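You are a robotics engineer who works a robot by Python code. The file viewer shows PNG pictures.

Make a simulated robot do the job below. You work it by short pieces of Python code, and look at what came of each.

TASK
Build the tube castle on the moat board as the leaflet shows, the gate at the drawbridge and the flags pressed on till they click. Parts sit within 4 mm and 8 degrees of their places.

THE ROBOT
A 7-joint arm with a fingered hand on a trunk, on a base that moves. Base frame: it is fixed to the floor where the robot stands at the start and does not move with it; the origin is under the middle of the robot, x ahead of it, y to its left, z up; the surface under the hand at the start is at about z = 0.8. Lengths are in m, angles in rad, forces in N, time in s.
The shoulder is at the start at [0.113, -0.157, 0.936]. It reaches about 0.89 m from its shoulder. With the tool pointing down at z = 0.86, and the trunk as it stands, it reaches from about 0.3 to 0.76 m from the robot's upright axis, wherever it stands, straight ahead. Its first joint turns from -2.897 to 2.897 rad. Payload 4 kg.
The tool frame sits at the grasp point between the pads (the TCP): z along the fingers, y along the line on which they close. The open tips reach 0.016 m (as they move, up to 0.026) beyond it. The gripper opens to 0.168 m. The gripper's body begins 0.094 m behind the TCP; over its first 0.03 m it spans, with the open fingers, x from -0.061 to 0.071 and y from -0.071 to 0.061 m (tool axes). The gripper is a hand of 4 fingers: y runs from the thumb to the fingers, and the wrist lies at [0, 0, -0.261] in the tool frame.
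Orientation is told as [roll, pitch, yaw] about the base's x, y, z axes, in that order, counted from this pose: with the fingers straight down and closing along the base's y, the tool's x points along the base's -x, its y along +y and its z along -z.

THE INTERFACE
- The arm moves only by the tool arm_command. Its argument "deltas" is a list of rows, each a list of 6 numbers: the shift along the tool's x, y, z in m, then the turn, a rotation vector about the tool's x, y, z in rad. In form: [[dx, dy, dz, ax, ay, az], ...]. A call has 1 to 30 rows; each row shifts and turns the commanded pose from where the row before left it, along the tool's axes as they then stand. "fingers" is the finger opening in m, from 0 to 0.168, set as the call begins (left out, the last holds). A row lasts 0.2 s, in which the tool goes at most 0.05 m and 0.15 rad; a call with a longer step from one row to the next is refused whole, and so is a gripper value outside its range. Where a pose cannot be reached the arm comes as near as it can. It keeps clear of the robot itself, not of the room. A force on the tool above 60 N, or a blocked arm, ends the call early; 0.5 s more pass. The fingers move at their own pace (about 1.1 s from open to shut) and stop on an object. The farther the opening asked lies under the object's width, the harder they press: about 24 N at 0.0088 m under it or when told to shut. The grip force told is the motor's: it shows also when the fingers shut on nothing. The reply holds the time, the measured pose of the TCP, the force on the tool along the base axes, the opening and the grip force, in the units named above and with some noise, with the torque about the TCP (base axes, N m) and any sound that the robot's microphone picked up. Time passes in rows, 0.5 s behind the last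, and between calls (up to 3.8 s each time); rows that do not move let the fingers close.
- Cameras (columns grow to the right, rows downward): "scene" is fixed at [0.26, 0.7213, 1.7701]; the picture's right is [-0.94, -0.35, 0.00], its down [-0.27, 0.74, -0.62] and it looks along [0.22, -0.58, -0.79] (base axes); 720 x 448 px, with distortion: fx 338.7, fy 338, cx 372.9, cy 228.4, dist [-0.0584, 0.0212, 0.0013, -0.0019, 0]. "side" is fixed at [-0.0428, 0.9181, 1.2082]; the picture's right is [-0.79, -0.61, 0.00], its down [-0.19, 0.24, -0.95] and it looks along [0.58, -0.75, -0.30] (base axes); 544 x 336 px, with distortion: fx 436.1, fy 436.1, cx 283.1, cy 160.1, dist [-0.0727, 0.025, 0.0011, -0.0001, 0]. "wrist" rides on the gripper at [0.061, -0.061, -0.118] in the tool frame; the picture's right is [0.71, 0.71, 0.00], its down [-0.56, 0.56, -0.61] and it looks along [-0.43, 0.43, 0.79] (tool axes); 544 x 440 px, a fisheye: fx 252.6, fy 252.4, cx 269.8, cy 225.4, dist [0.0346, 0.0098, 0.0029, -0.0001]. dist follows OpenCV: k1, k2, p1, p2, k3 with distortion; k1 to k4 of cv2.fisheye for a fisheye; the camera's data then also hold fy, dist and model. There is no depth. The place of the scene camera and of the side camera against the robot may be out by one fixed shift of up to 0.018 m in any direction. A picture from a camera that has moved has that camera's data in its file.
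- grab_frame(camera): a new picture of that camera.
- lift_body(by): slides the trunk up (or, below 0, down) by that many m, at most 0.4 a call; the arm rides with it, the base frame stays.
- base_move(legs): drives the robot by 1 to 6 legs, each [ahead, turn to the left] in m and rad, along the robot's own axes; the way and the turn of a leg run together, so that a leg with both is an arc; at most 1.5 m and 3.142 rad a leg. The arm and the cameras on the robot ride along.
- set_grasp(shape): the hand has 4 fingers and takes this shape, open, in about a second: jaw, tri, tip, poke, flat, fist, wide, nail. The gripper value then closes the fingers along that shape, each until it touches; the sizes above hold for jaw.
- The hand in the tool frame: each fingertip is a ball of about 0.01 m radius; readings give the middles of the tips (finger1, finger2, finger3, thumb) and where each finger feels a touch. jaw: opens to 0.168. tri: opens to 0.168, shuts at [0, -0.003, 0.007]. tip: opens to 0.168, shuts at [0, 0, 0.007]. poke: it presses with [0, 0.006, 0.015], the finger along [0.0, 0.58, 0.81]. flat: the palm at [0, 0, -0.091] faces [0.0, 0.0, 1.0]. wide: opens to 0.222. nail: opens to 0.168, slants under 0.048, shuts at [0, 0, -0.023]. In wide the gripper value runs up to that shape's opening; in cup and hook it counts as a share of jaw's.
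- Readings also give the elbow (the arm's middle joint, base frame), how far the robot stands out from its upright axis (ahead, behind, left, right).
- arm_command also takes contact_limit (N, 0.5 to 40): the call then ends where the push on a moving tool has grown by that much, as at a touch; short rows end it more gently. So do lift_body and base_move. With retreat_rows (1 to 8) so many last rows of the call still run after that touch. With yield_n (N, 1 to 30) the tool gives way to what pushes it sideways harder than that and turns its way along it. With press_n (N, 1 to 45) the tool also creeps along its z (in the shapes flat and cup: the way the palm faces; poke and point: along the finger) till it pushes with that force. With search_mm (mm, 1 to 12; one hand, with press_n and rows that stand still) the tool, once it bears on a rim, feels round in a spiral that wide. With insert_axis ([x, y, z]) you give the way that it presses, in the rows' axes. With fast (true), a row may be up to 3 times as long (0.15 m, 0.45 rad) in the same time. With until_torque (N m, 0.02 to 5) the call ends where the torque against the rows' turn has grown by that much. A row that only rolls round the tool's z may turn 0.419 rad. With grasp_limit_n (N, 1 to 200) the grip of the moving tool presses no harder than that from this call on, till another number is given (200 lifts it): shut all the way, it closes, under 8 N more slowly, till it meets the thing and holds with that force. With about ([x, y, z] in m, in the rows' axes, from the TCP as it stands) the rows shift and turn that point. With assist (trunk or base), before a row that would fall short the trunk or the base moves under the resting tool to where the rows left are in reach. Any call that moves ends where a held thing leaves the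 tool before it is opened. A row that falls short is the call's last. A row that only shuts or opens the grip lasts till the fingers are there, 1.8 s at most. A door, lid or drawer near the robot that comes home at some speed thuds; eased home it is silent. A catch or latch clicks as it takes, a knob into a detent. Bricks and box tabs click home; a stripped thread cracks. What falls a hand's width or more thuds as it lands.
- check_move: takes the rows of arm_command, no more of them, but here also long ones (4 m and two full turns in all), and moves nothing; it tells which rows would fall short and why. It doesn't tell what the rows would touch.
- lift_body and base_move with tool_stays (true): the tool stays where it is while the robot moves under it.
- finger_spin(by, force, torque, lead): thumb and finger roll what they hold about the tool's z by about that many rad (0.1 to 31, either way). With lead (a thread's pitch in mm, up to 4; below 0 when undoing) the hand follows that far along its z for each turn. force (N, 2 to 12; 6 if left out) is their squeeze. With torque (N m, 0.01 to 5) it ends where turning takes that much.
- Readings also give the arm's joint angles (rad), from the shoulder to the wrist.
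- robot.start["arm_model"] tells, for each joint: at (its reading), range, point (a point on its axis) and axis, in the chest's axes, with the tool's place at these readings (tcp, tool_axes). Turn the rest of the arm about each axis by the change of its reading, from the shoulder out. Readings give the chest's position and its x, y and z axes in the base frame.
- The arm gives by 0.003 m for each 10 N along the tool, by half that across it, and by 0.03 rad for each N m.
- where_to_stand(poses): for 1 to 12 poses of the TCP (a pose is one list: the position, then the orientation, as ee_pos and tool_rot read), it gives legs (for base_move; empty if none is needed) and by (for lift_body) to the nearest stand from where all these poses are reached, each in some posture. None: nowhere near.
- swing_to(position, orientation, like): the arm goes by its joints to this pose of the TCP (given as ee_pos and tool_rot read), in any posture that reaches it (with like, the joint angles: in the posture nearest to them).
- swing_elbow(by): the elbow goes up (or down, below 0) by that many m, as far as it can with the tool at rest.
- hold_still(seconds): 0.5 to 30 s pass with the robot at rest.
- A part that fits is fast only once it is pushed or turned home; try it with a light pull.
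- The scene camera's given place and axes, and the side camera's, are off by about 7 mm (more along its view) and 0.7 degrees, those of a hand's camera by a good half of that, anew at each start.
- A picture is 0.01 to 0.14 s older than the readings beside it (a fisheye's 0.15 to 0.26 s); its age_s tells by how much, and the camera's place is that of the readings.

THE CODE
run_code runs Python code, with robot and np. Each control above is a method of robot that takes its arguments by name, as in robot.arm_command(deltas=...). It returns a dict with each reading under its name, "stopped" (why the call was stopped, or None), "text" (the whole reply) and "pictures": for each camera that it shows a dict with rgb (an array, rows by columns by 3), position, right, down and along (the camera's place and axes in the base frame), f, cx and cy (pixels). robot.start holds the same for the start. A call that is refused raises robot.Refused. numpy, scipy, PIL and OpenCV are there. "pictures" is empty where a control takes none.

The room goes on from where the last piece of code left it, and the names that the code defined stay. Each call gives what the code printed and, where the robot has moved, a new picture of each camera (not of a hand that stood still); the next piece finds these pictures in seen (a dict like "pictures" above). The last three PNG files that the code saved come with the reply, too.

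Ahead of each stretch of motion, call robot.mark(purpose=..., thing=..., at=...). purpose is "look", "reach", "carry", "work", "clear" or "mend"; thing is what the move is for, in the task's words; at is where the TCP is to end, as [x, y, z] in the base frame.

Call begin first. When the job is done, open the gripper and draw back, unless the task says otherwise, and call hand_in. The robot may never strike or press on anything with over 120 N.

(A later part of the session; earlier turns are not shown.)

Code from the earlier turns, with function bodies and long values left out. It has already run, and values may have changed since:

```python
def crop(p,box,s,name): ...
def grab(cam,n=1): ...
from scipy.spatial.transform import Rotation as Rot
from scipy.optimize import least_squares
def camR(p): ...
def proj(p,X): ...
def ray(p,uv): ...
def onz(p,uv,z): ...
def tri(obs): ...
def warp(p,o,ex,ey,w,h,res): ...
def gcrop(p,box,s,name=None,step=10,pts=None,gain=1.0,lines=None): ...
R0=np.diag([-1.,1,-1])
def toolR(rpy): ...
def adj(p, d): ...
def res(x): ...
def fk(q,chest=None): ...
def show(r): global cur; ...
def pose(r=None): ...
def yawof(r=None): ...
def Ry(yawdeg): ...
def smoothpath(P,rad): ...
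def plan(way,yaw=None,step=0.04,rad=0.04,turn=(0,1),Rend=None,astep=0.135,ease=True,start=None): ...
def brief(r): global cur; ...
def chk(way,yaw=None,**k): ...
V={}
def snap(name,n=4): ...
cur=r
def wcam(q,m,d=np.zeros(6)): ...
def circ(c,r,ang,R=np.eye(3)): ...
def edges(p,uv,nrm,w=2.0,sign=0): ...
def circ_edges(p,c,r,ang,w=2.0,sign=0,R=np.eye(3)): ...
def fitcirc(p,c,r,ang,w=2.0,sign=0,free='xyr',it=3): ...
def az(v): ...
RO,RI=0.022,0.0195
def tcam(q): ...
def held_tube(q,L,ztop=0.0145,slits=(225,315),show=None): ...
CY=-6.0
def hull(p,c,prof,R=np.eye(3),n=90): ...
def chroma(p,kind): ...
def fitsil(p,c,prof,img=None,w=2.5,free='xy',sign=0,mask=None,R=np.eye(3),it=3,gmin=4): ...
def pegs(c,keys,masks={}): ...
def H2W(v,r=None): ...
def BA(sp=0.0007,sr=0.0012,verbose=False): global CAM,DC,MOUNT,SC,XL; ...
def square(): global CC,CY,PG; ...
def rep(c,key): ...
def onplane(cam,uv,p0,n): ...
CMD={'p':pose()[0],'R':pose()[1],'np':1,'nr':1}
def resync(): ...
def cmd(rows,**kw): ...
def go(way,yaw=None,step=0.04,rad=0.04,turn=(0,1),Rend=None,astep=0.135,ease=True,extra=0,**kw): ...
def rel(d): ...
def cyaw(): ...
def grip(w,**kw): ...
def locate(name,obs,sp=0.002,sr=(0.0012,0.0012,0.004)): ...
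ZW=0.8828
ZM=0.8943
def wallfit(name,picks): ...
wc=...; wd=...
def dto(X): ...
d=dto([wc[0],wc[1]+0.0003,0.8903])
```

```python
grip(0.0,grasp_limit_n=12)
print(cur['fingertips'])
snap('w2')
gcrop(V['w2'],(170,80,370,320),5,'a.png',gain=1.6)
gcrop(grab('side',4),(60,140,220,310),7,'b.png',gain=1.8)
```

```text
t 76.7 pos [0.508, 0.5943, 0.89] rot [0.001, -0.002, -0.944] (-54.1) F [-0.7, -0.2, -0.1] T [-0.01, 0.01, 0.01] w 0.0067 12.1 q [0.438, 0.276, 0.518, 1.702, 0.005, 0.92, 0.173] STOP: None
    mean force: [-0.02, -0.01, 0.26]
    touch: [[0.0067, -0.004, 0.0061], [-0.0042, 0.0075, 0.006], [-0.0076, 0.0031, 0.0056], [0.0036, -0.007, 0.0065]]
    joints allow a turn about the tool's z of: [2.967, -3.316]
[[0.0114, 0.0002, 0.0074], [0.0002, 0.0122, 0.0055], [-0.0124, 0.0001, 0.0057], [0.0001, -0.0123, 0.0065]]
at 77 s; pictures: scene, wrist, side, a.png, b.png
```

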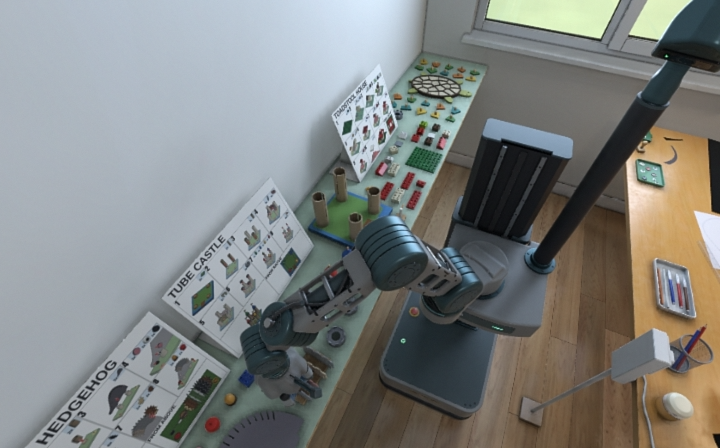

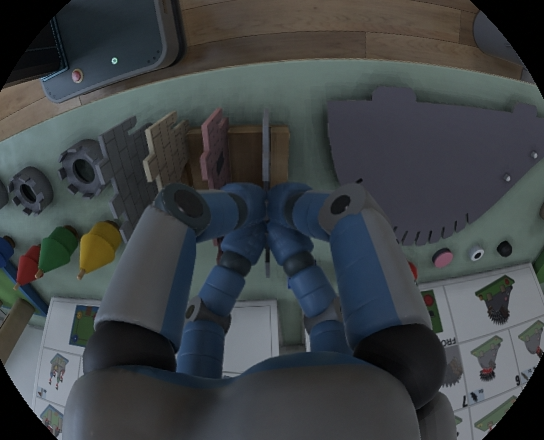

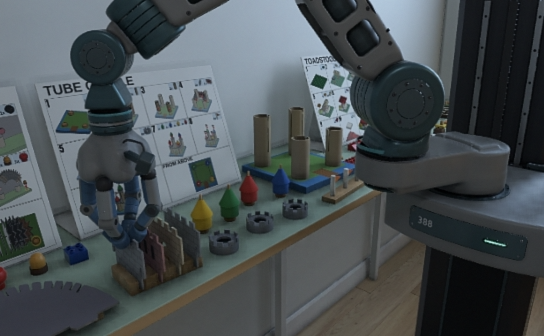

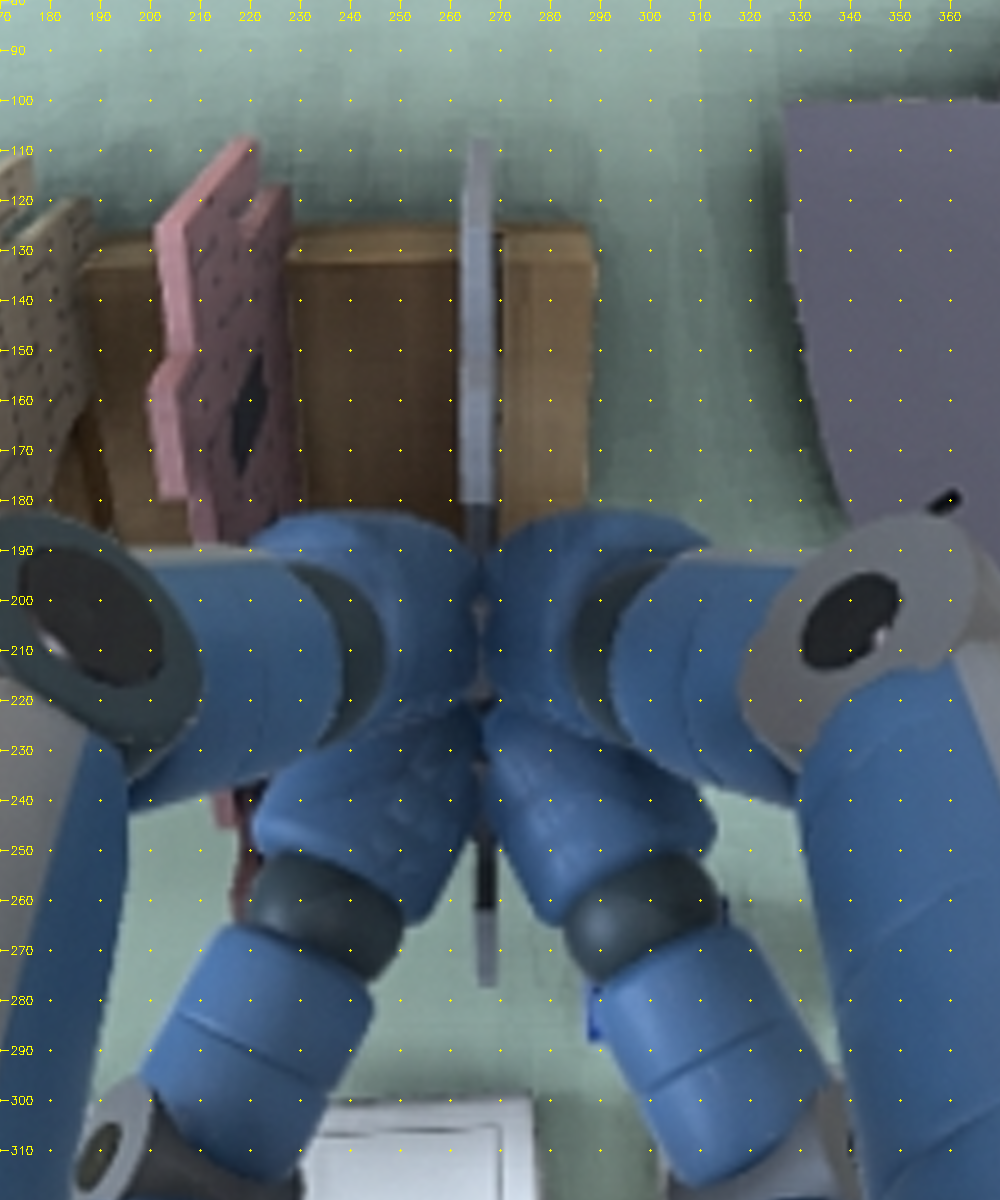

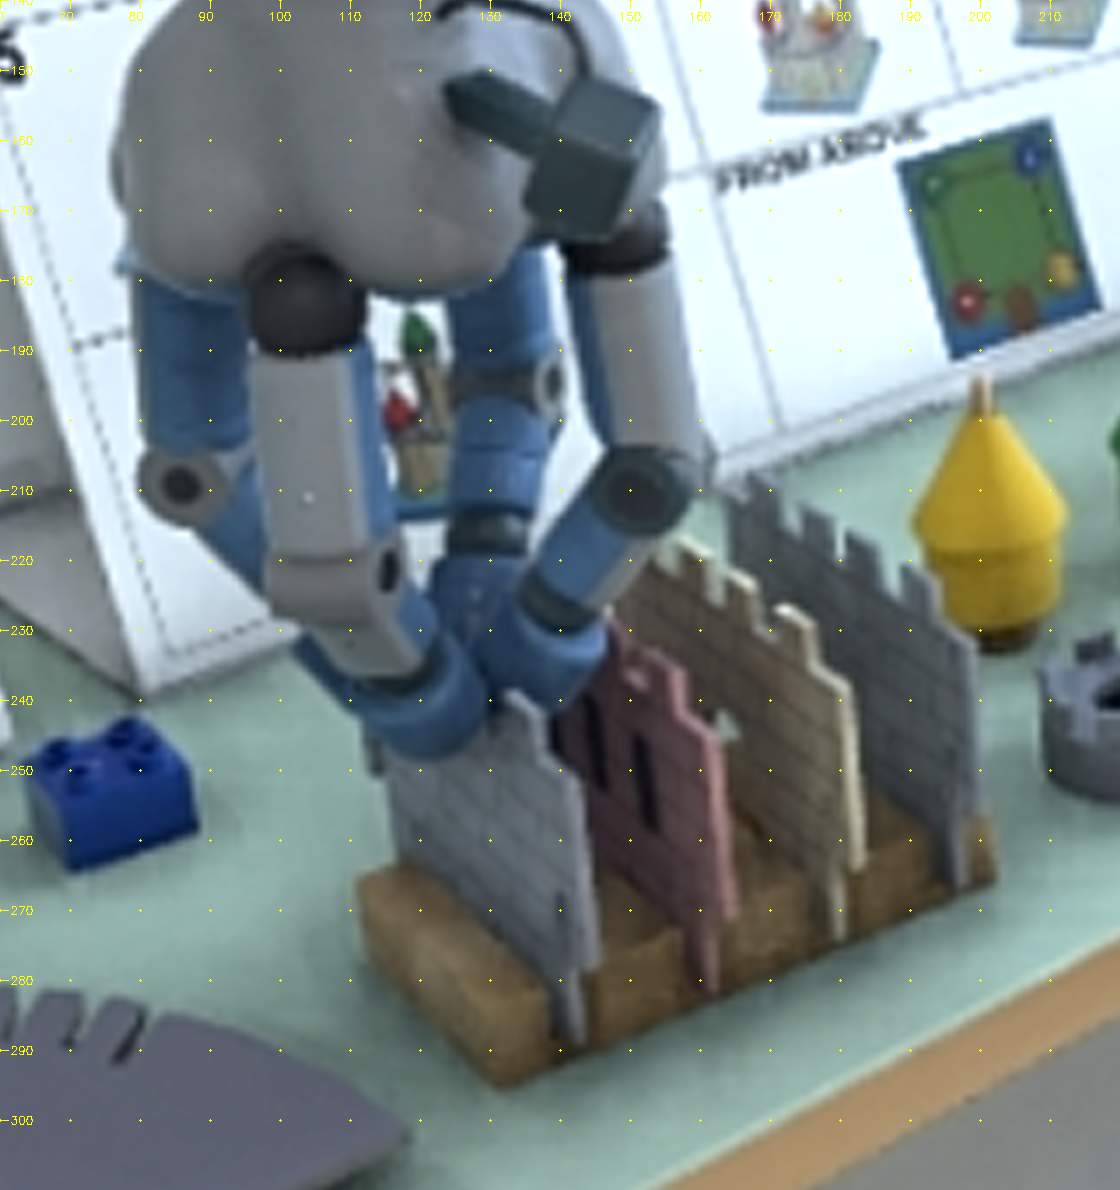

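```python
MID={'R':(PG['FR']+PG['BR'])/2,'L':(PG['FL']+PG['BL'])/2,'B':(PG['BL']+PG['BR'])/2,'F':(PG['FL']+PG['FR'])/2}
robot.mark(purpose='carry',thing='grey wall',at=[float(MID['R'][0]),float(MID['R'][1]),0.904])
go([rel([0,0,0.10])],cyaw(),step=0.02)
snap('w3')
gcrop(V['w3'],(200,80,340,300),5,'a.png',gain=1.6)
gcrop(grab('side',4),(60,100,220,310),6,'b.png',gain=1.8)
```

```text
t 78.4 pos [0.5081, 0.5938, 0.9914] rot [0.001, -0.002, -0.944] (-54.1) F [0.1, 0.7, 0.0] T [0.01, -0.02, 0.0] w 0.007 12.3 q [0.45, 0.258, 0.374, 1.55, 0.009, 1.216, 0.173] STOP: None
    touch: [[0.0068, -0.0034, 0.0066], [-0.0035, 0.0075, 0.0057], [-0.0072, 0.0032, 0.0058], [0.0046, -0.0073, 0.0058]]
    joints allow a turn about the tool's z of: [2.967, -3.316]
at 78 s; pictures: scene, wrist, side, a.png, b.png
```

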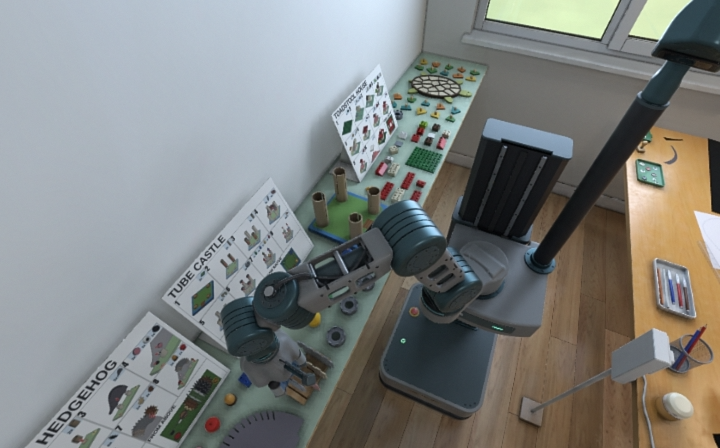

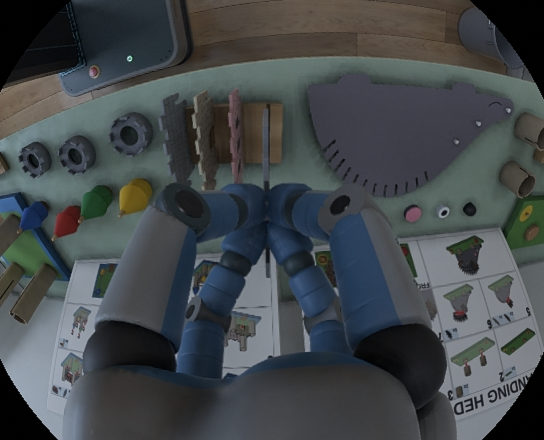

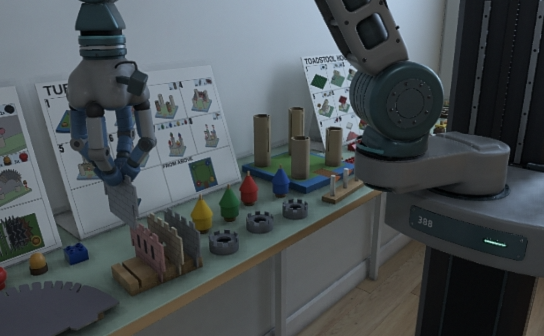

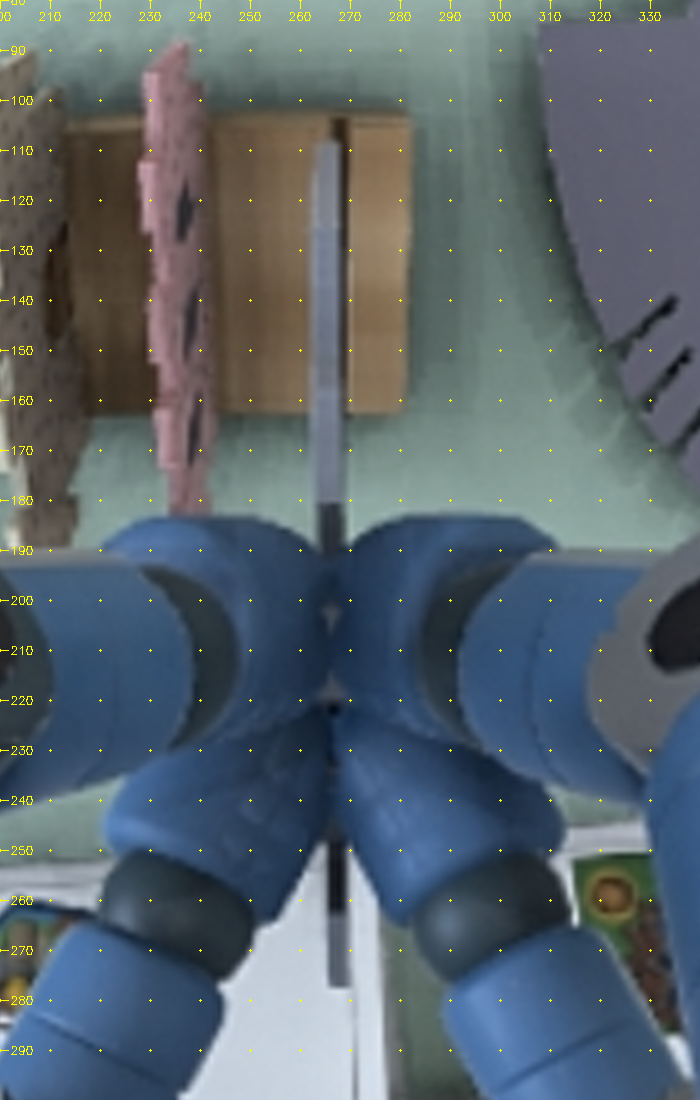

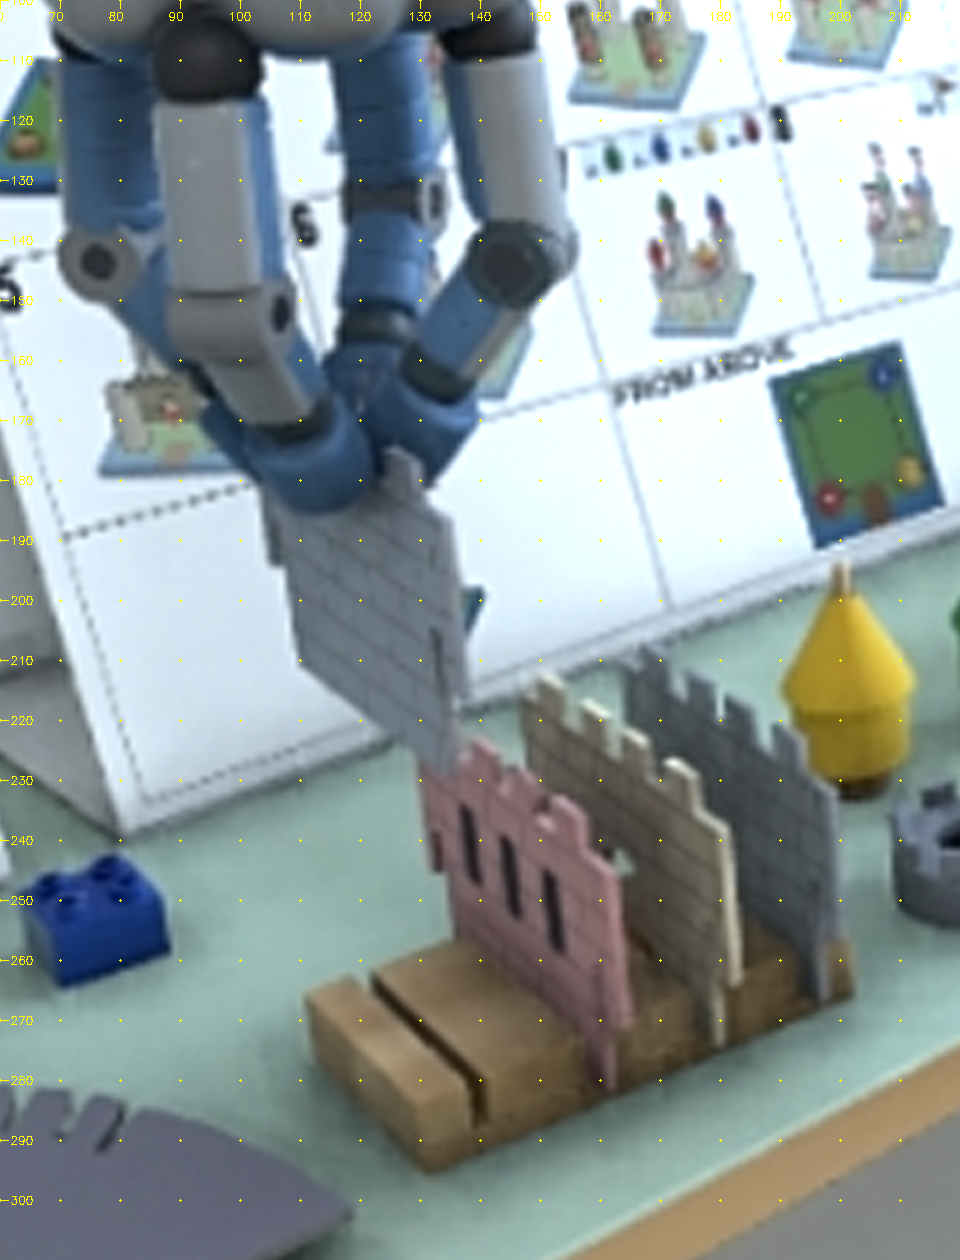

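```python
HL=0.0553
def wallR(w): return Rot.from_euler('xyz',[w[4],w[5],np.radians(45)+w[3]]).as_matrix()
def wallpts(w,SZ): 
    SZ=np.array(SZ,float); return w[:3]+np.c_[SZ[:,0],0*SZ[:,0],SZ[:,1]]@wallR(w).T
def held_wall(name,hook,tab,mer,far,z0=-0.0072):
    c=tcam(V[name]); SZ=[(-HL,-0.045),(-HL,0),(-0.030,0.0115),(HL,0)]; uv=np.array([hook,tab,mer,far],float)
    f=lambda w:np.r_[((proj(c,wallpts(w,SZ))-uv)/[0.25,0.7]).ravel(),(w[2]-z0)/0.001,w[4]/0.01,w[5]/0.01]
    w=least_squares(f,[0,0,z0,0,0,0],x_scale=0.001).x; e=np.array([1,1,0])/2**.5;n=np.array([-1,1,0])/2**.5
    print('along %.4f lat %.4f z %.4f yaw %.2f roll %.2f pitch %.2f'%(w[:3]@e,w[:3]@n,w[2],*np.degrees(w[3:])),np.round((proj(c,wallpts(w,SZ))-uv).ravel(),1)); return w
HW=held_wall('w3',(265.5,108),(265.3,125.5),(265.7,180.7),(267.7,277.3))
def wall_target(side,dirdeg,w,z):
    yaw=dirdeg-45-np.degrees(w[3]); mid=wallpts(w,[(0,-0.045)])[0]
    off=Rot.from_euler('z',yaw,degrees=True).as_matrix()@mid; return np.r_[(MID[side]-off)[:2],z],yaw
T,yaw=wall_target('R',CY,HW,1.048); print(T,yaw)
go([rel([0.01,-0.03,0.05]),[0.58,0.15,1.065],[T[0],T[1],1.065],T],yaw,rad=[0.03,0.1,0.015],extra=1)
snap('w4')
gcrop(V['w4'],(190,40,410,310),4.6,'a.png',gain=1.4)
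gcrop(grab('side',4),(240,40,380,200),7,'b.png',gain=1.6)
```

```text
along 0.0001 lat -0.0003 z -0.0057 yaw 0.41 roll -0.41 pitch -0.35 [ 0.1  0.4 -0.1  0.1  0.1 -0.  -0.  -0.9]
[ 0.6015 -0.0651  1.048 ] -51.549986956038474
t 82.9 pos [0.6025, -0.0629, 1.0479] rot [-0.001, 0.002, -0.9] (-51.6) F [-0.2, -0.6, 0.5] T [0.02, 0.0, 0.03] w 0.007 12.4 q [1.559, 0.579, 0.147, 1.662, -0.002, 1.335, -1.292] STOP: None
    touch: [[0.0064, -0.0044, 0.0063], [-0.0033, 0.0066, 0.0066], [-0.0064, 0.0032, 0.0056], [0.0049, -0.0064, 0.0063]]
    joints allow a turn about the tool's z of: [4.363, -1.92]
at 83 s; pictures: scene, wrist, side, a.png, b.png
```

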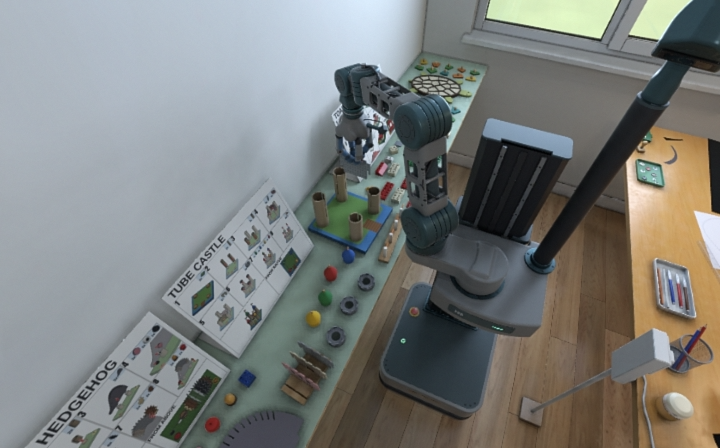

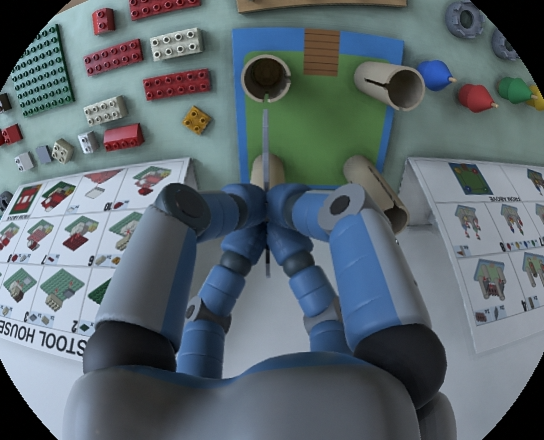

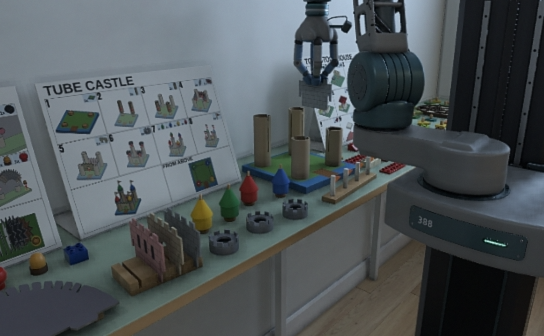

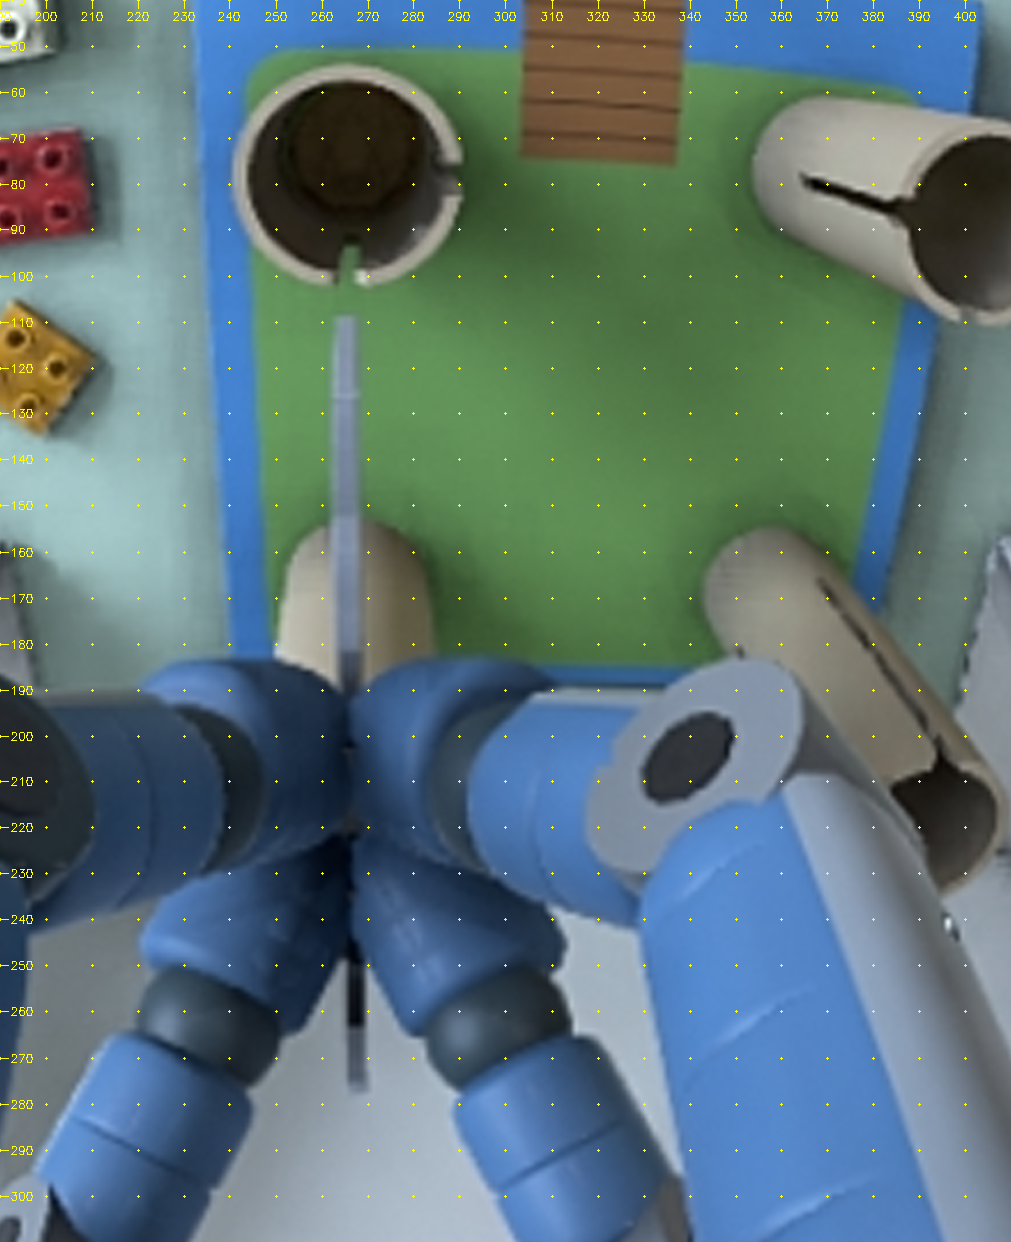

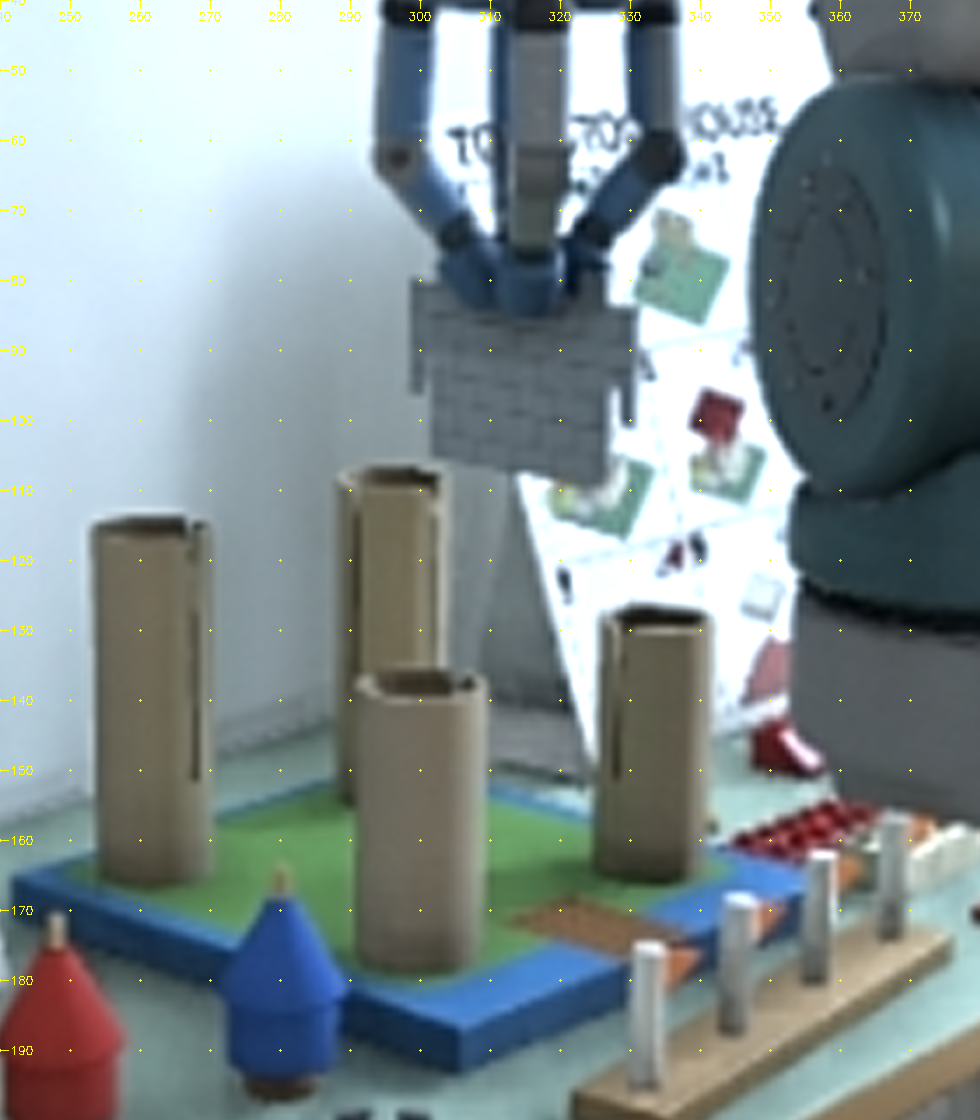

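```python
ZB=0.8238; ZS=ZB+0.100; ZL=ZB+0.136
def tubetop(c,key,z,skip=()):
    ang=[a for a in range(0,360,4) if all(abs((a-s+180)%360-180)>w for s,w in skip)]
    o=fitcirc(c,np.r_[PG[key][:2],z],RO,ang,w=2.5,sign=-1,free='xyr'); i=fitcirc(c,o[0],RI,ang,w=1.5,sign=1,free='xyr')
    print(key,'outer',o[:3],'inner',i[:3]); return (o[0]+i[0])/2
def wall_check(name,w,near,far,slit_uv,znear,farfoot=True):
    c=wcam(V[name],MOUNT); RH=c['Rtc']@R0
    hk=c['tcpc']+wallpts(w,[(-0.05,-0.045),(0.05,-0.045)])@RH.T; e=(PG[far]-PG[near])*[1,1,0]; e/=np.linalg.norm(e); n=np.array([-e[1],e[0],0])
    a=az(e); t=tubetop(c,near,znear,skip=[(a,22),(az(CC-PG[near])*2-a,22)])
    s=onz(c,slit_uv,znear)
    ft=fitcirc(c,np.r_[PG[far][:2],ZB],RO,np.r_[a+110:a+165:4,a+195:a+250:4],w=3,free='xy'); print('far foot',ft[:3],PG[far])
    sf=ft[0]-e*0.021
    print('near tube off nominal',(t-PG[near])@e,(t-PG[near])@n,'slit off its centre',(s-t)@n)
    ln,lf=(s-hk[0])@n,(sf-hk[1])@n; al=((t+e*0.0674)-hk.mean(0))@e; al2=((ft[0]-e*0.0674)-hk.mean(0))@e
    print('need lateral near %.4f far %.4f along %.4f (%.4f)  hook z'%(ln,lf,al,al2),hk[:,2]); return e,n,ln,lf,al
HW=held_wall('w4',(265.2,108.7),(265.1,126),(265.7,181.2),(267.7,277.3))
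e,n,ln,lf,al=wall_check('w4',HW,'FR','BR',(265.4,100.3),ZS)
gcrop(V['w4'],(235,45,300,120),14,'a.png',gain=1.3,step=5)
```

```text
along 0.0005 lat -0.0003 z -0.0059 yaw 0.47 roll -0.55 pitch -0.37 [ 0.1  0.2 -0.1  0.2  0.  -0.1 -0.  -0.7]
FR outer (array([ 0.534 , -0.0569,  0.9238]), np.float64(0.0226841129016283), 0.08587371197187228) inner (array([ 0.534 , -0.057 ,  0.9238]), np.float64(0.01952574254967582), 0.08980143023331819)
far foot (array([ 0.6678, -0.0713,  0.8238]), 0.022, 0.15426331907276297) [ 0.6688 -0.073   0.8348]
near tube off nominal -0.001098544025902933 0.0015590581852280667 slit off its centre -0.0002530123764497567
need lateral near -0.0009 far -0.0007 along -0.0021 (-0.0023)  hook z [0.9968 0.9972]
at 83 s; pictures: a.png
```

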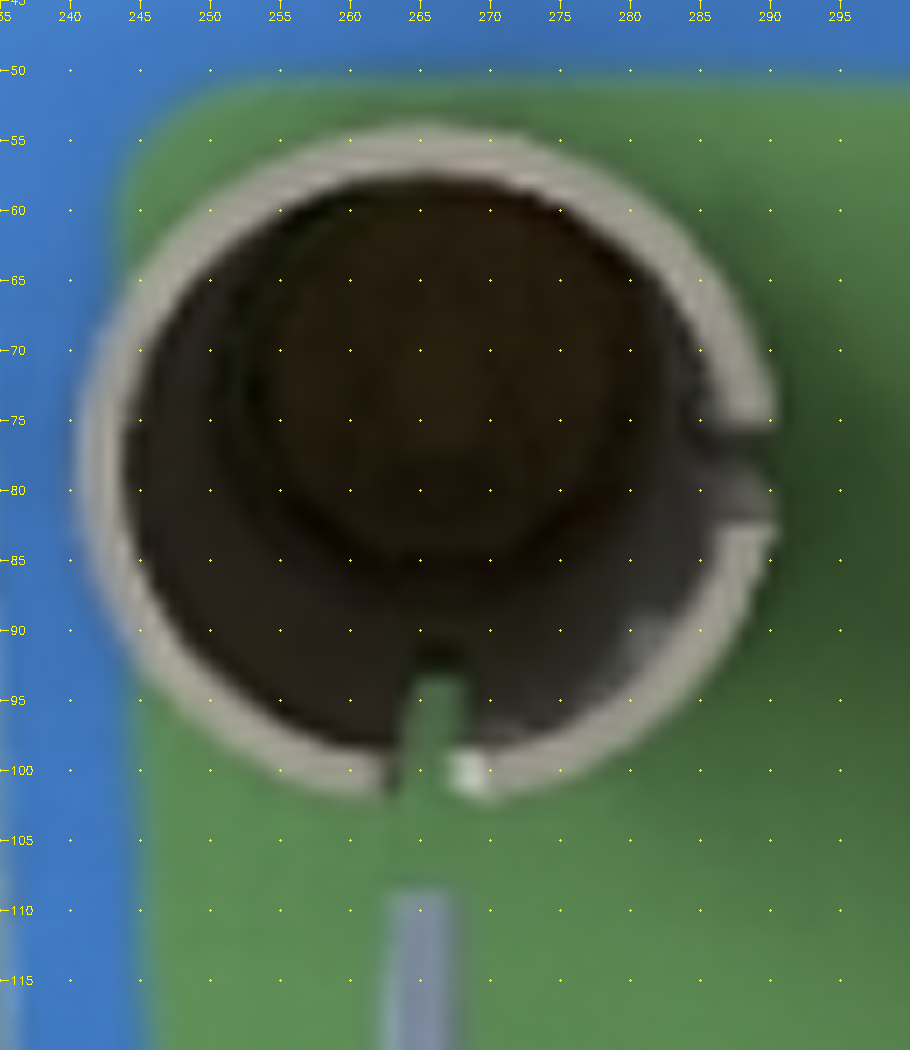

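```python
d=e*al+n*(ln+lf)/2
robot.mark(purpose='work',thing='grey wall',at=[0.600,-0.0636,0.903])
go([rel(d+[0,0,-0.006]),rel(d+[0,0,-0.065])],cyaw(),step=0.006,rad=0.003,contact_limit=2.5,extra=1)
snap('w5')
gcrop(V['w5'],(200,40,340,300),5,'a.png',gain=1.4)
gcrop(grab('side',4),(270,70,360,180),10,'b.png',gain=1.6)
```

```text
t 86.5 pos [0.5984, -0.0658, 0.9821] rot [-0.001, 0.0, -0.9] (-51.6) F [0.8, -0.1, 0.3] T [-0.01, 0.02, -0.01] w 0.0069 12.1 q [1.538, 0.62, 0.197, 1.822, 0.0, 1.122, -1.311] STOP: None
    touch: [[0.0063, -0.0029, 0.0068], [-0.0036, 0.0076, 0.0067], [-0.0075, 0.0039, 0.0062], [0.0039, -0.0068, 0.0061]]
    joints allow a turn about the tool's z of: [4.363, -1.92]
at 86 s; pictures: scene, wrist, side, a.png, b.png
```

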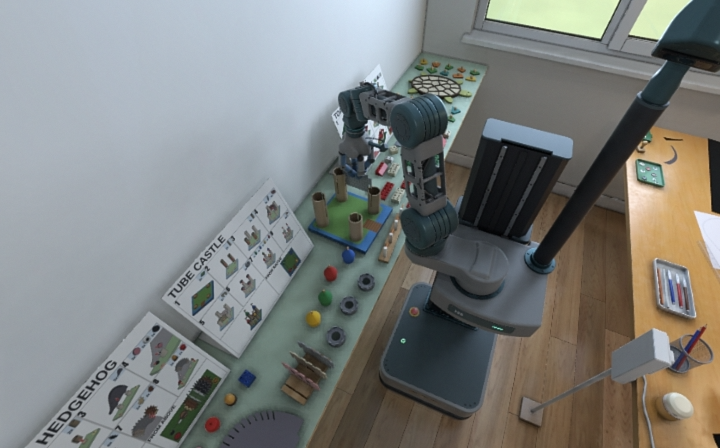

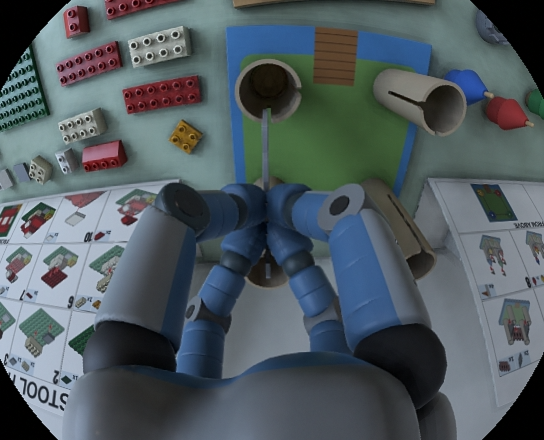

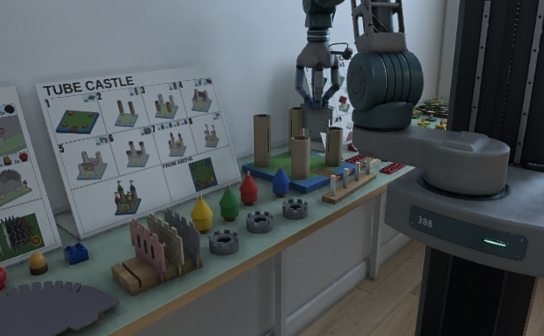

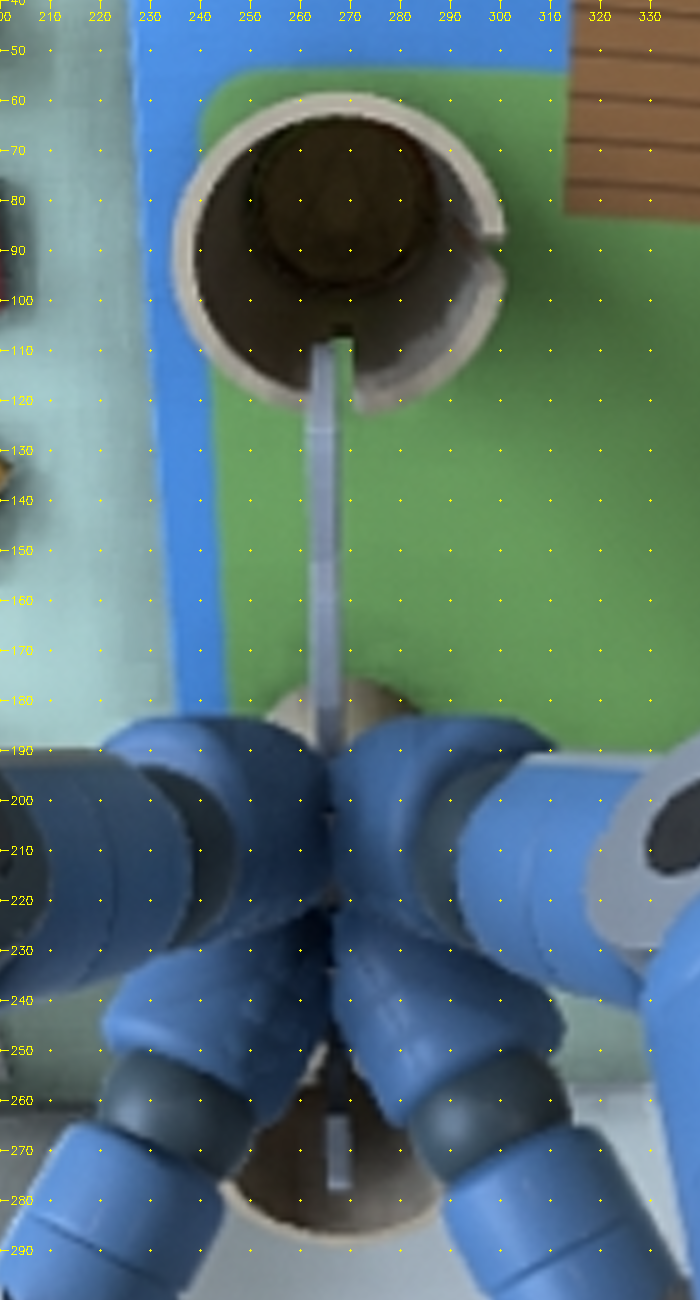

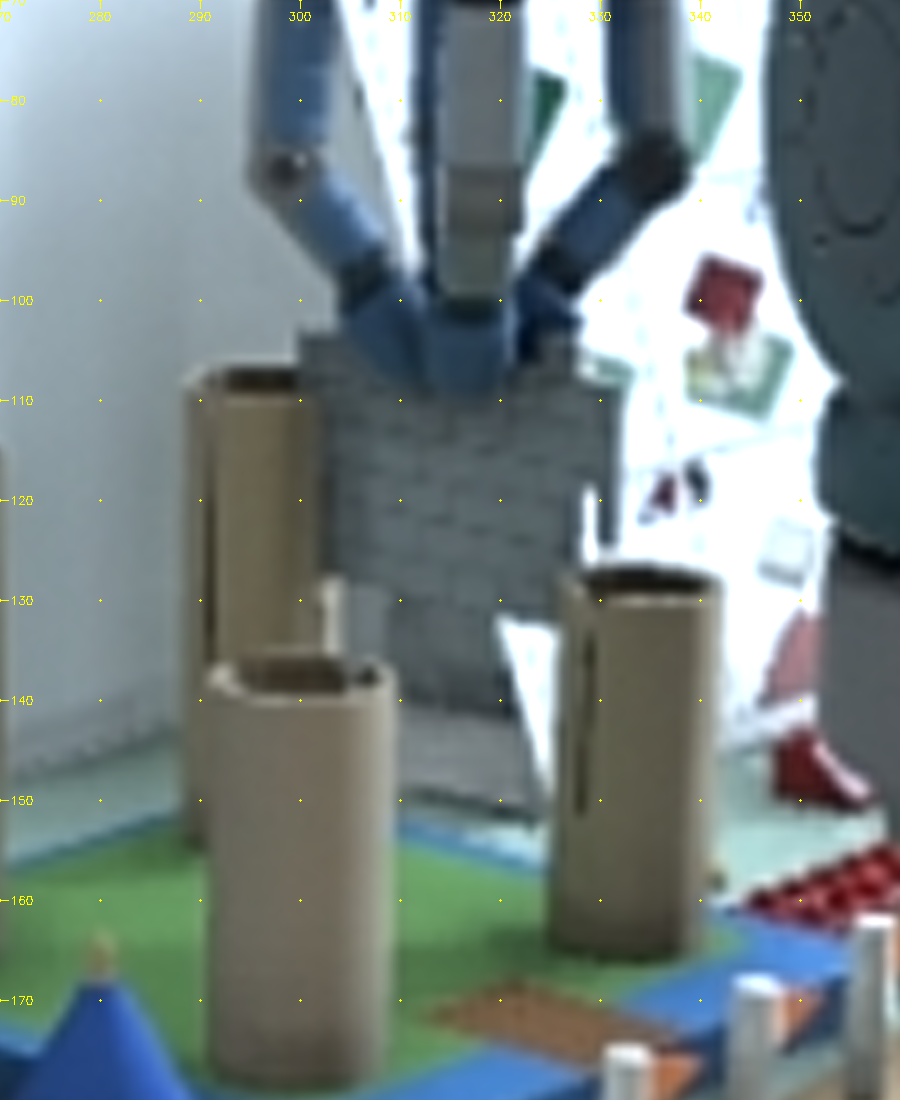

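```python
HW=held_wall('w5',(264.6,108.7),(264.6,126.2),(265.2,181.2),(267.7,277.6))
def wall_check(name,w,near,far,znear,slit_uv=None,farfoot=True):
    c=wcam(V[name],MOUNT); RH=c['Rtc']@R0
    hk=c['tcpc']+wallpts(w,[(-0.05,-0.045),(0.05,-0.045)])@RH.T; e=(PG[far]-PG[near])*[1,1,0]; e/=np.linalg.norm(e); n=np.array([-e[1],e[0],0])
    a=az(e); t=tubetop(c,near,znear,skip=[(a,22),(az(CC-PG[near])*2-a,22)])
    s=onz(c,slit_uv,znear) if slit_uv else t+e*0.021
    if farfoot: ft=fitcirc(c,np.r_[PG[far][:2],ZB]+(t-PG[near])*[1,1,0],RO,np.r_[a+110:a+165:4,a+195:a+250:4],w=3,free='xy'); print('far foot',ft[:3],PG[far]); ft=ft[0]
    else: ft=t+e*0.1347
    sf=ft-e*0.021
    print('near tube off nominal %.4f %.4f slit off its centre %.4f'%((t-PG[near])@e,(t-PG[near])@n,(s-t)@n))
    ln,lf=(s-hk[0])@n,(sf-hk[1])@n; al=((t+e*0.0674)-hk.mean(0))@e; al2=((ft-e*0.0674)-hk.mean(0))@e
    print('need lateral near %.4f far %.4f along %.4f (%.4f)  hook z'%(ln,lf,al,al2),hk[:,2]); return e,n,ln,lf,al
e,n,ln,lf,al=wall_check('w5',HW,'FR','BR',ZS,farfoot=False)
print(CMD['p'],pose()[0])
```

```text
along 0.0005 lat -0.0005 z -0.0058 yaw 0.61 roll -0.65 pitch -0.41 [ 0.1  0.3 -0.2  0.1  0.1  0.  -0.  -0.9]
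FR outer (array([ 0.5337, -0.058 ,  0.9238]), np.float64(0.022608691660438926), 0.06569622869037617) inner (array([ 0.5337, -0.058 ,  0.9238]), np.float64(0.019482550951370397), 0.06717402934305373)
near tube off nominal -0.0013 0.0005 slit off its centre -0.0000
need lateral near 0.0020 far 0.0017 along 0.0014 (0.0013)  hook z [0.931  0.9316]
[ 0.5994 -0.0654  0.9828] [ 0.5984 -0.0658  0.9821]
at 86 s; pictures: none, as the robot has not moved
```

```python
d=e*0.001+n*0.0014
go([rel(d+[0,0,-0.004]),rel(d+[0,0,-0.084])],cyaw(),step=0.006,rad=0.002,contact_limit=2.5)
snap('w6')
gcrop(V['w6'],(200,40,340,300),5,'a.png',gain=1.4)
gcrop(grab('side',4),(270,90,360,190),10,'b.png',gain=1.6)
```

```text
t 90.7 pos [0.5986, -0.0657, 0.9001] rot [-0.001, 0.002, -0.9] (-51.6) F [0.1, 1.6, 1.3] T [0.02, 0.06, -0.03] w 0.0067 12.2 q [1.52, 0.641, 0.342, 1.937, 0.0, 0.864, -1.314] STOP: stopped in row 16: the force on the tool changed by as much as was asked; the commanded pose now lies on the row's line, as far along as the tool got
    touch: [[0.0063, -0.0036, 0.0061], [-0.0031, 0.0072, 0.0054], [-0.0072, 0.0039, 0.0057], [0.0041, -0.007, 0.0067]]
    joints allow a turn about the tool's z of: [4.363, -1.745]
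    stopped in row 16: the force on the tool changed by as much as was asked; the commanded pose now lies on the row's line, as far along as the tool got
at 91 s; pictures: scene, wrist, side, a.png, b.png
```

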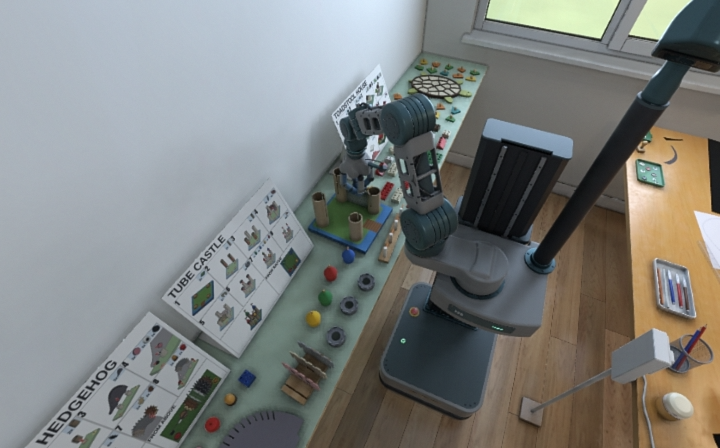

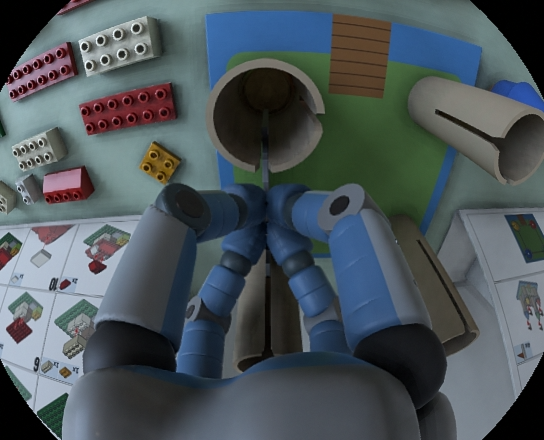

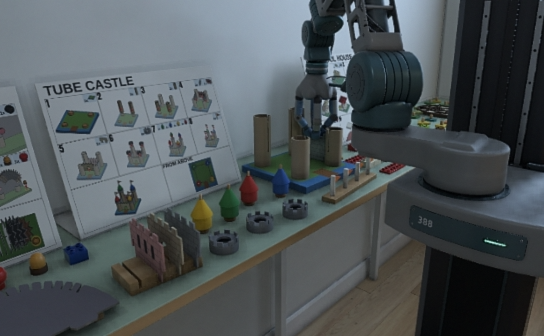

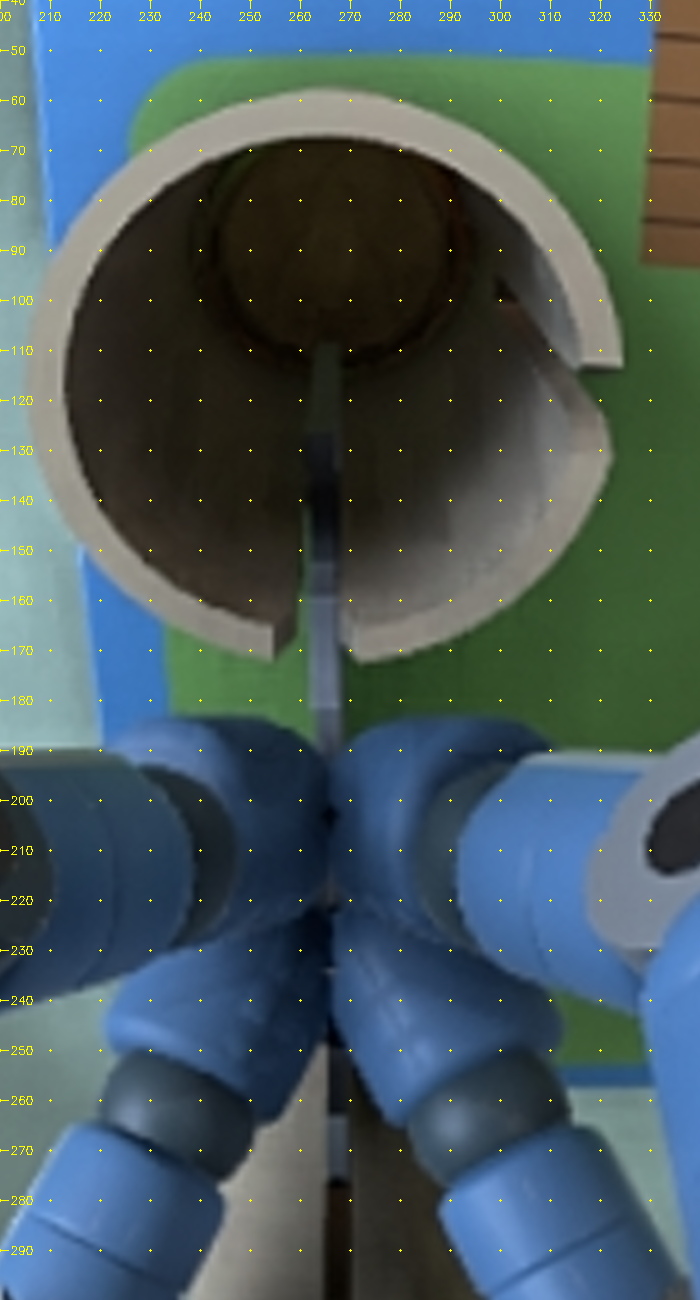

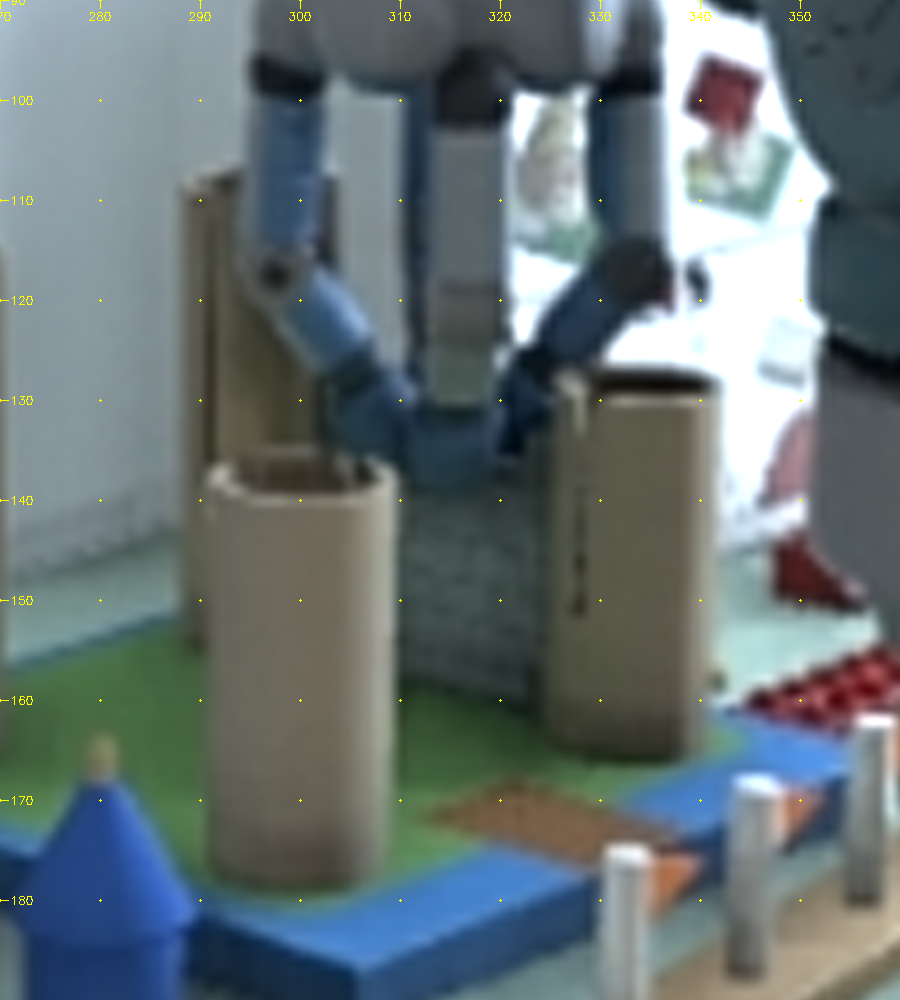

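```python
robot.mark(purpose='clear',thing='grey wall',at=[0.599,-0.066,0.99])
grip(0.02)
robot.mark(purpose='reach',thing='pink wall',at=[0.5023,0.5613,0.89])
go([rel([0,0,0.10]),[0.56,0.2,1.0],[0.5023,0.54,0.96],[0.5023,0.5613,0.92]],-54.2,turn=(0.2,0.9),rad=[0.025,0.1,0.04],extra=1)
snap('w7')
gcrop(V['w7'],(190,70,350,290),6,'a.png',gain=1.6)
gcrop(grab('side',4),(240,90,360,190),9,'b.png',gain=1.6)
```

```text
t 91.9 pos [0.5986, -0.0658, 0.8998] rot [-0.001, 0.0, -0.9] (-51.6) F [0.2, -0.1, 0.2] T [0.01, -0.05, 0.0] w 0.022 0.1 q [1.52, 0.641, 0.342, 1.937, 0.0, 0.862, -1.314] STOP: None
    mean force: [-0.16, 0.0, 0.69]
    joints allow a turn about the tool's z of: [4.363, -1.745]
t 96.6 pos [0.5053, 0.5625, 0.9204] rot [-0.002, 0.0, -0.942] (-54.0) F [-0.8, 0.1, -0.3] T [0.0, 0.01, -0.02] w 0.0218 0.1 q [0.421, 0.353, 0.384, 1.787, 0.002, 0.97, 0.115] STOP: None
    joints allow a turn about the tool's z of: [2.967, -3.316]
at 97 s; pictures: scene, wrist, side, a.png, b.png
```

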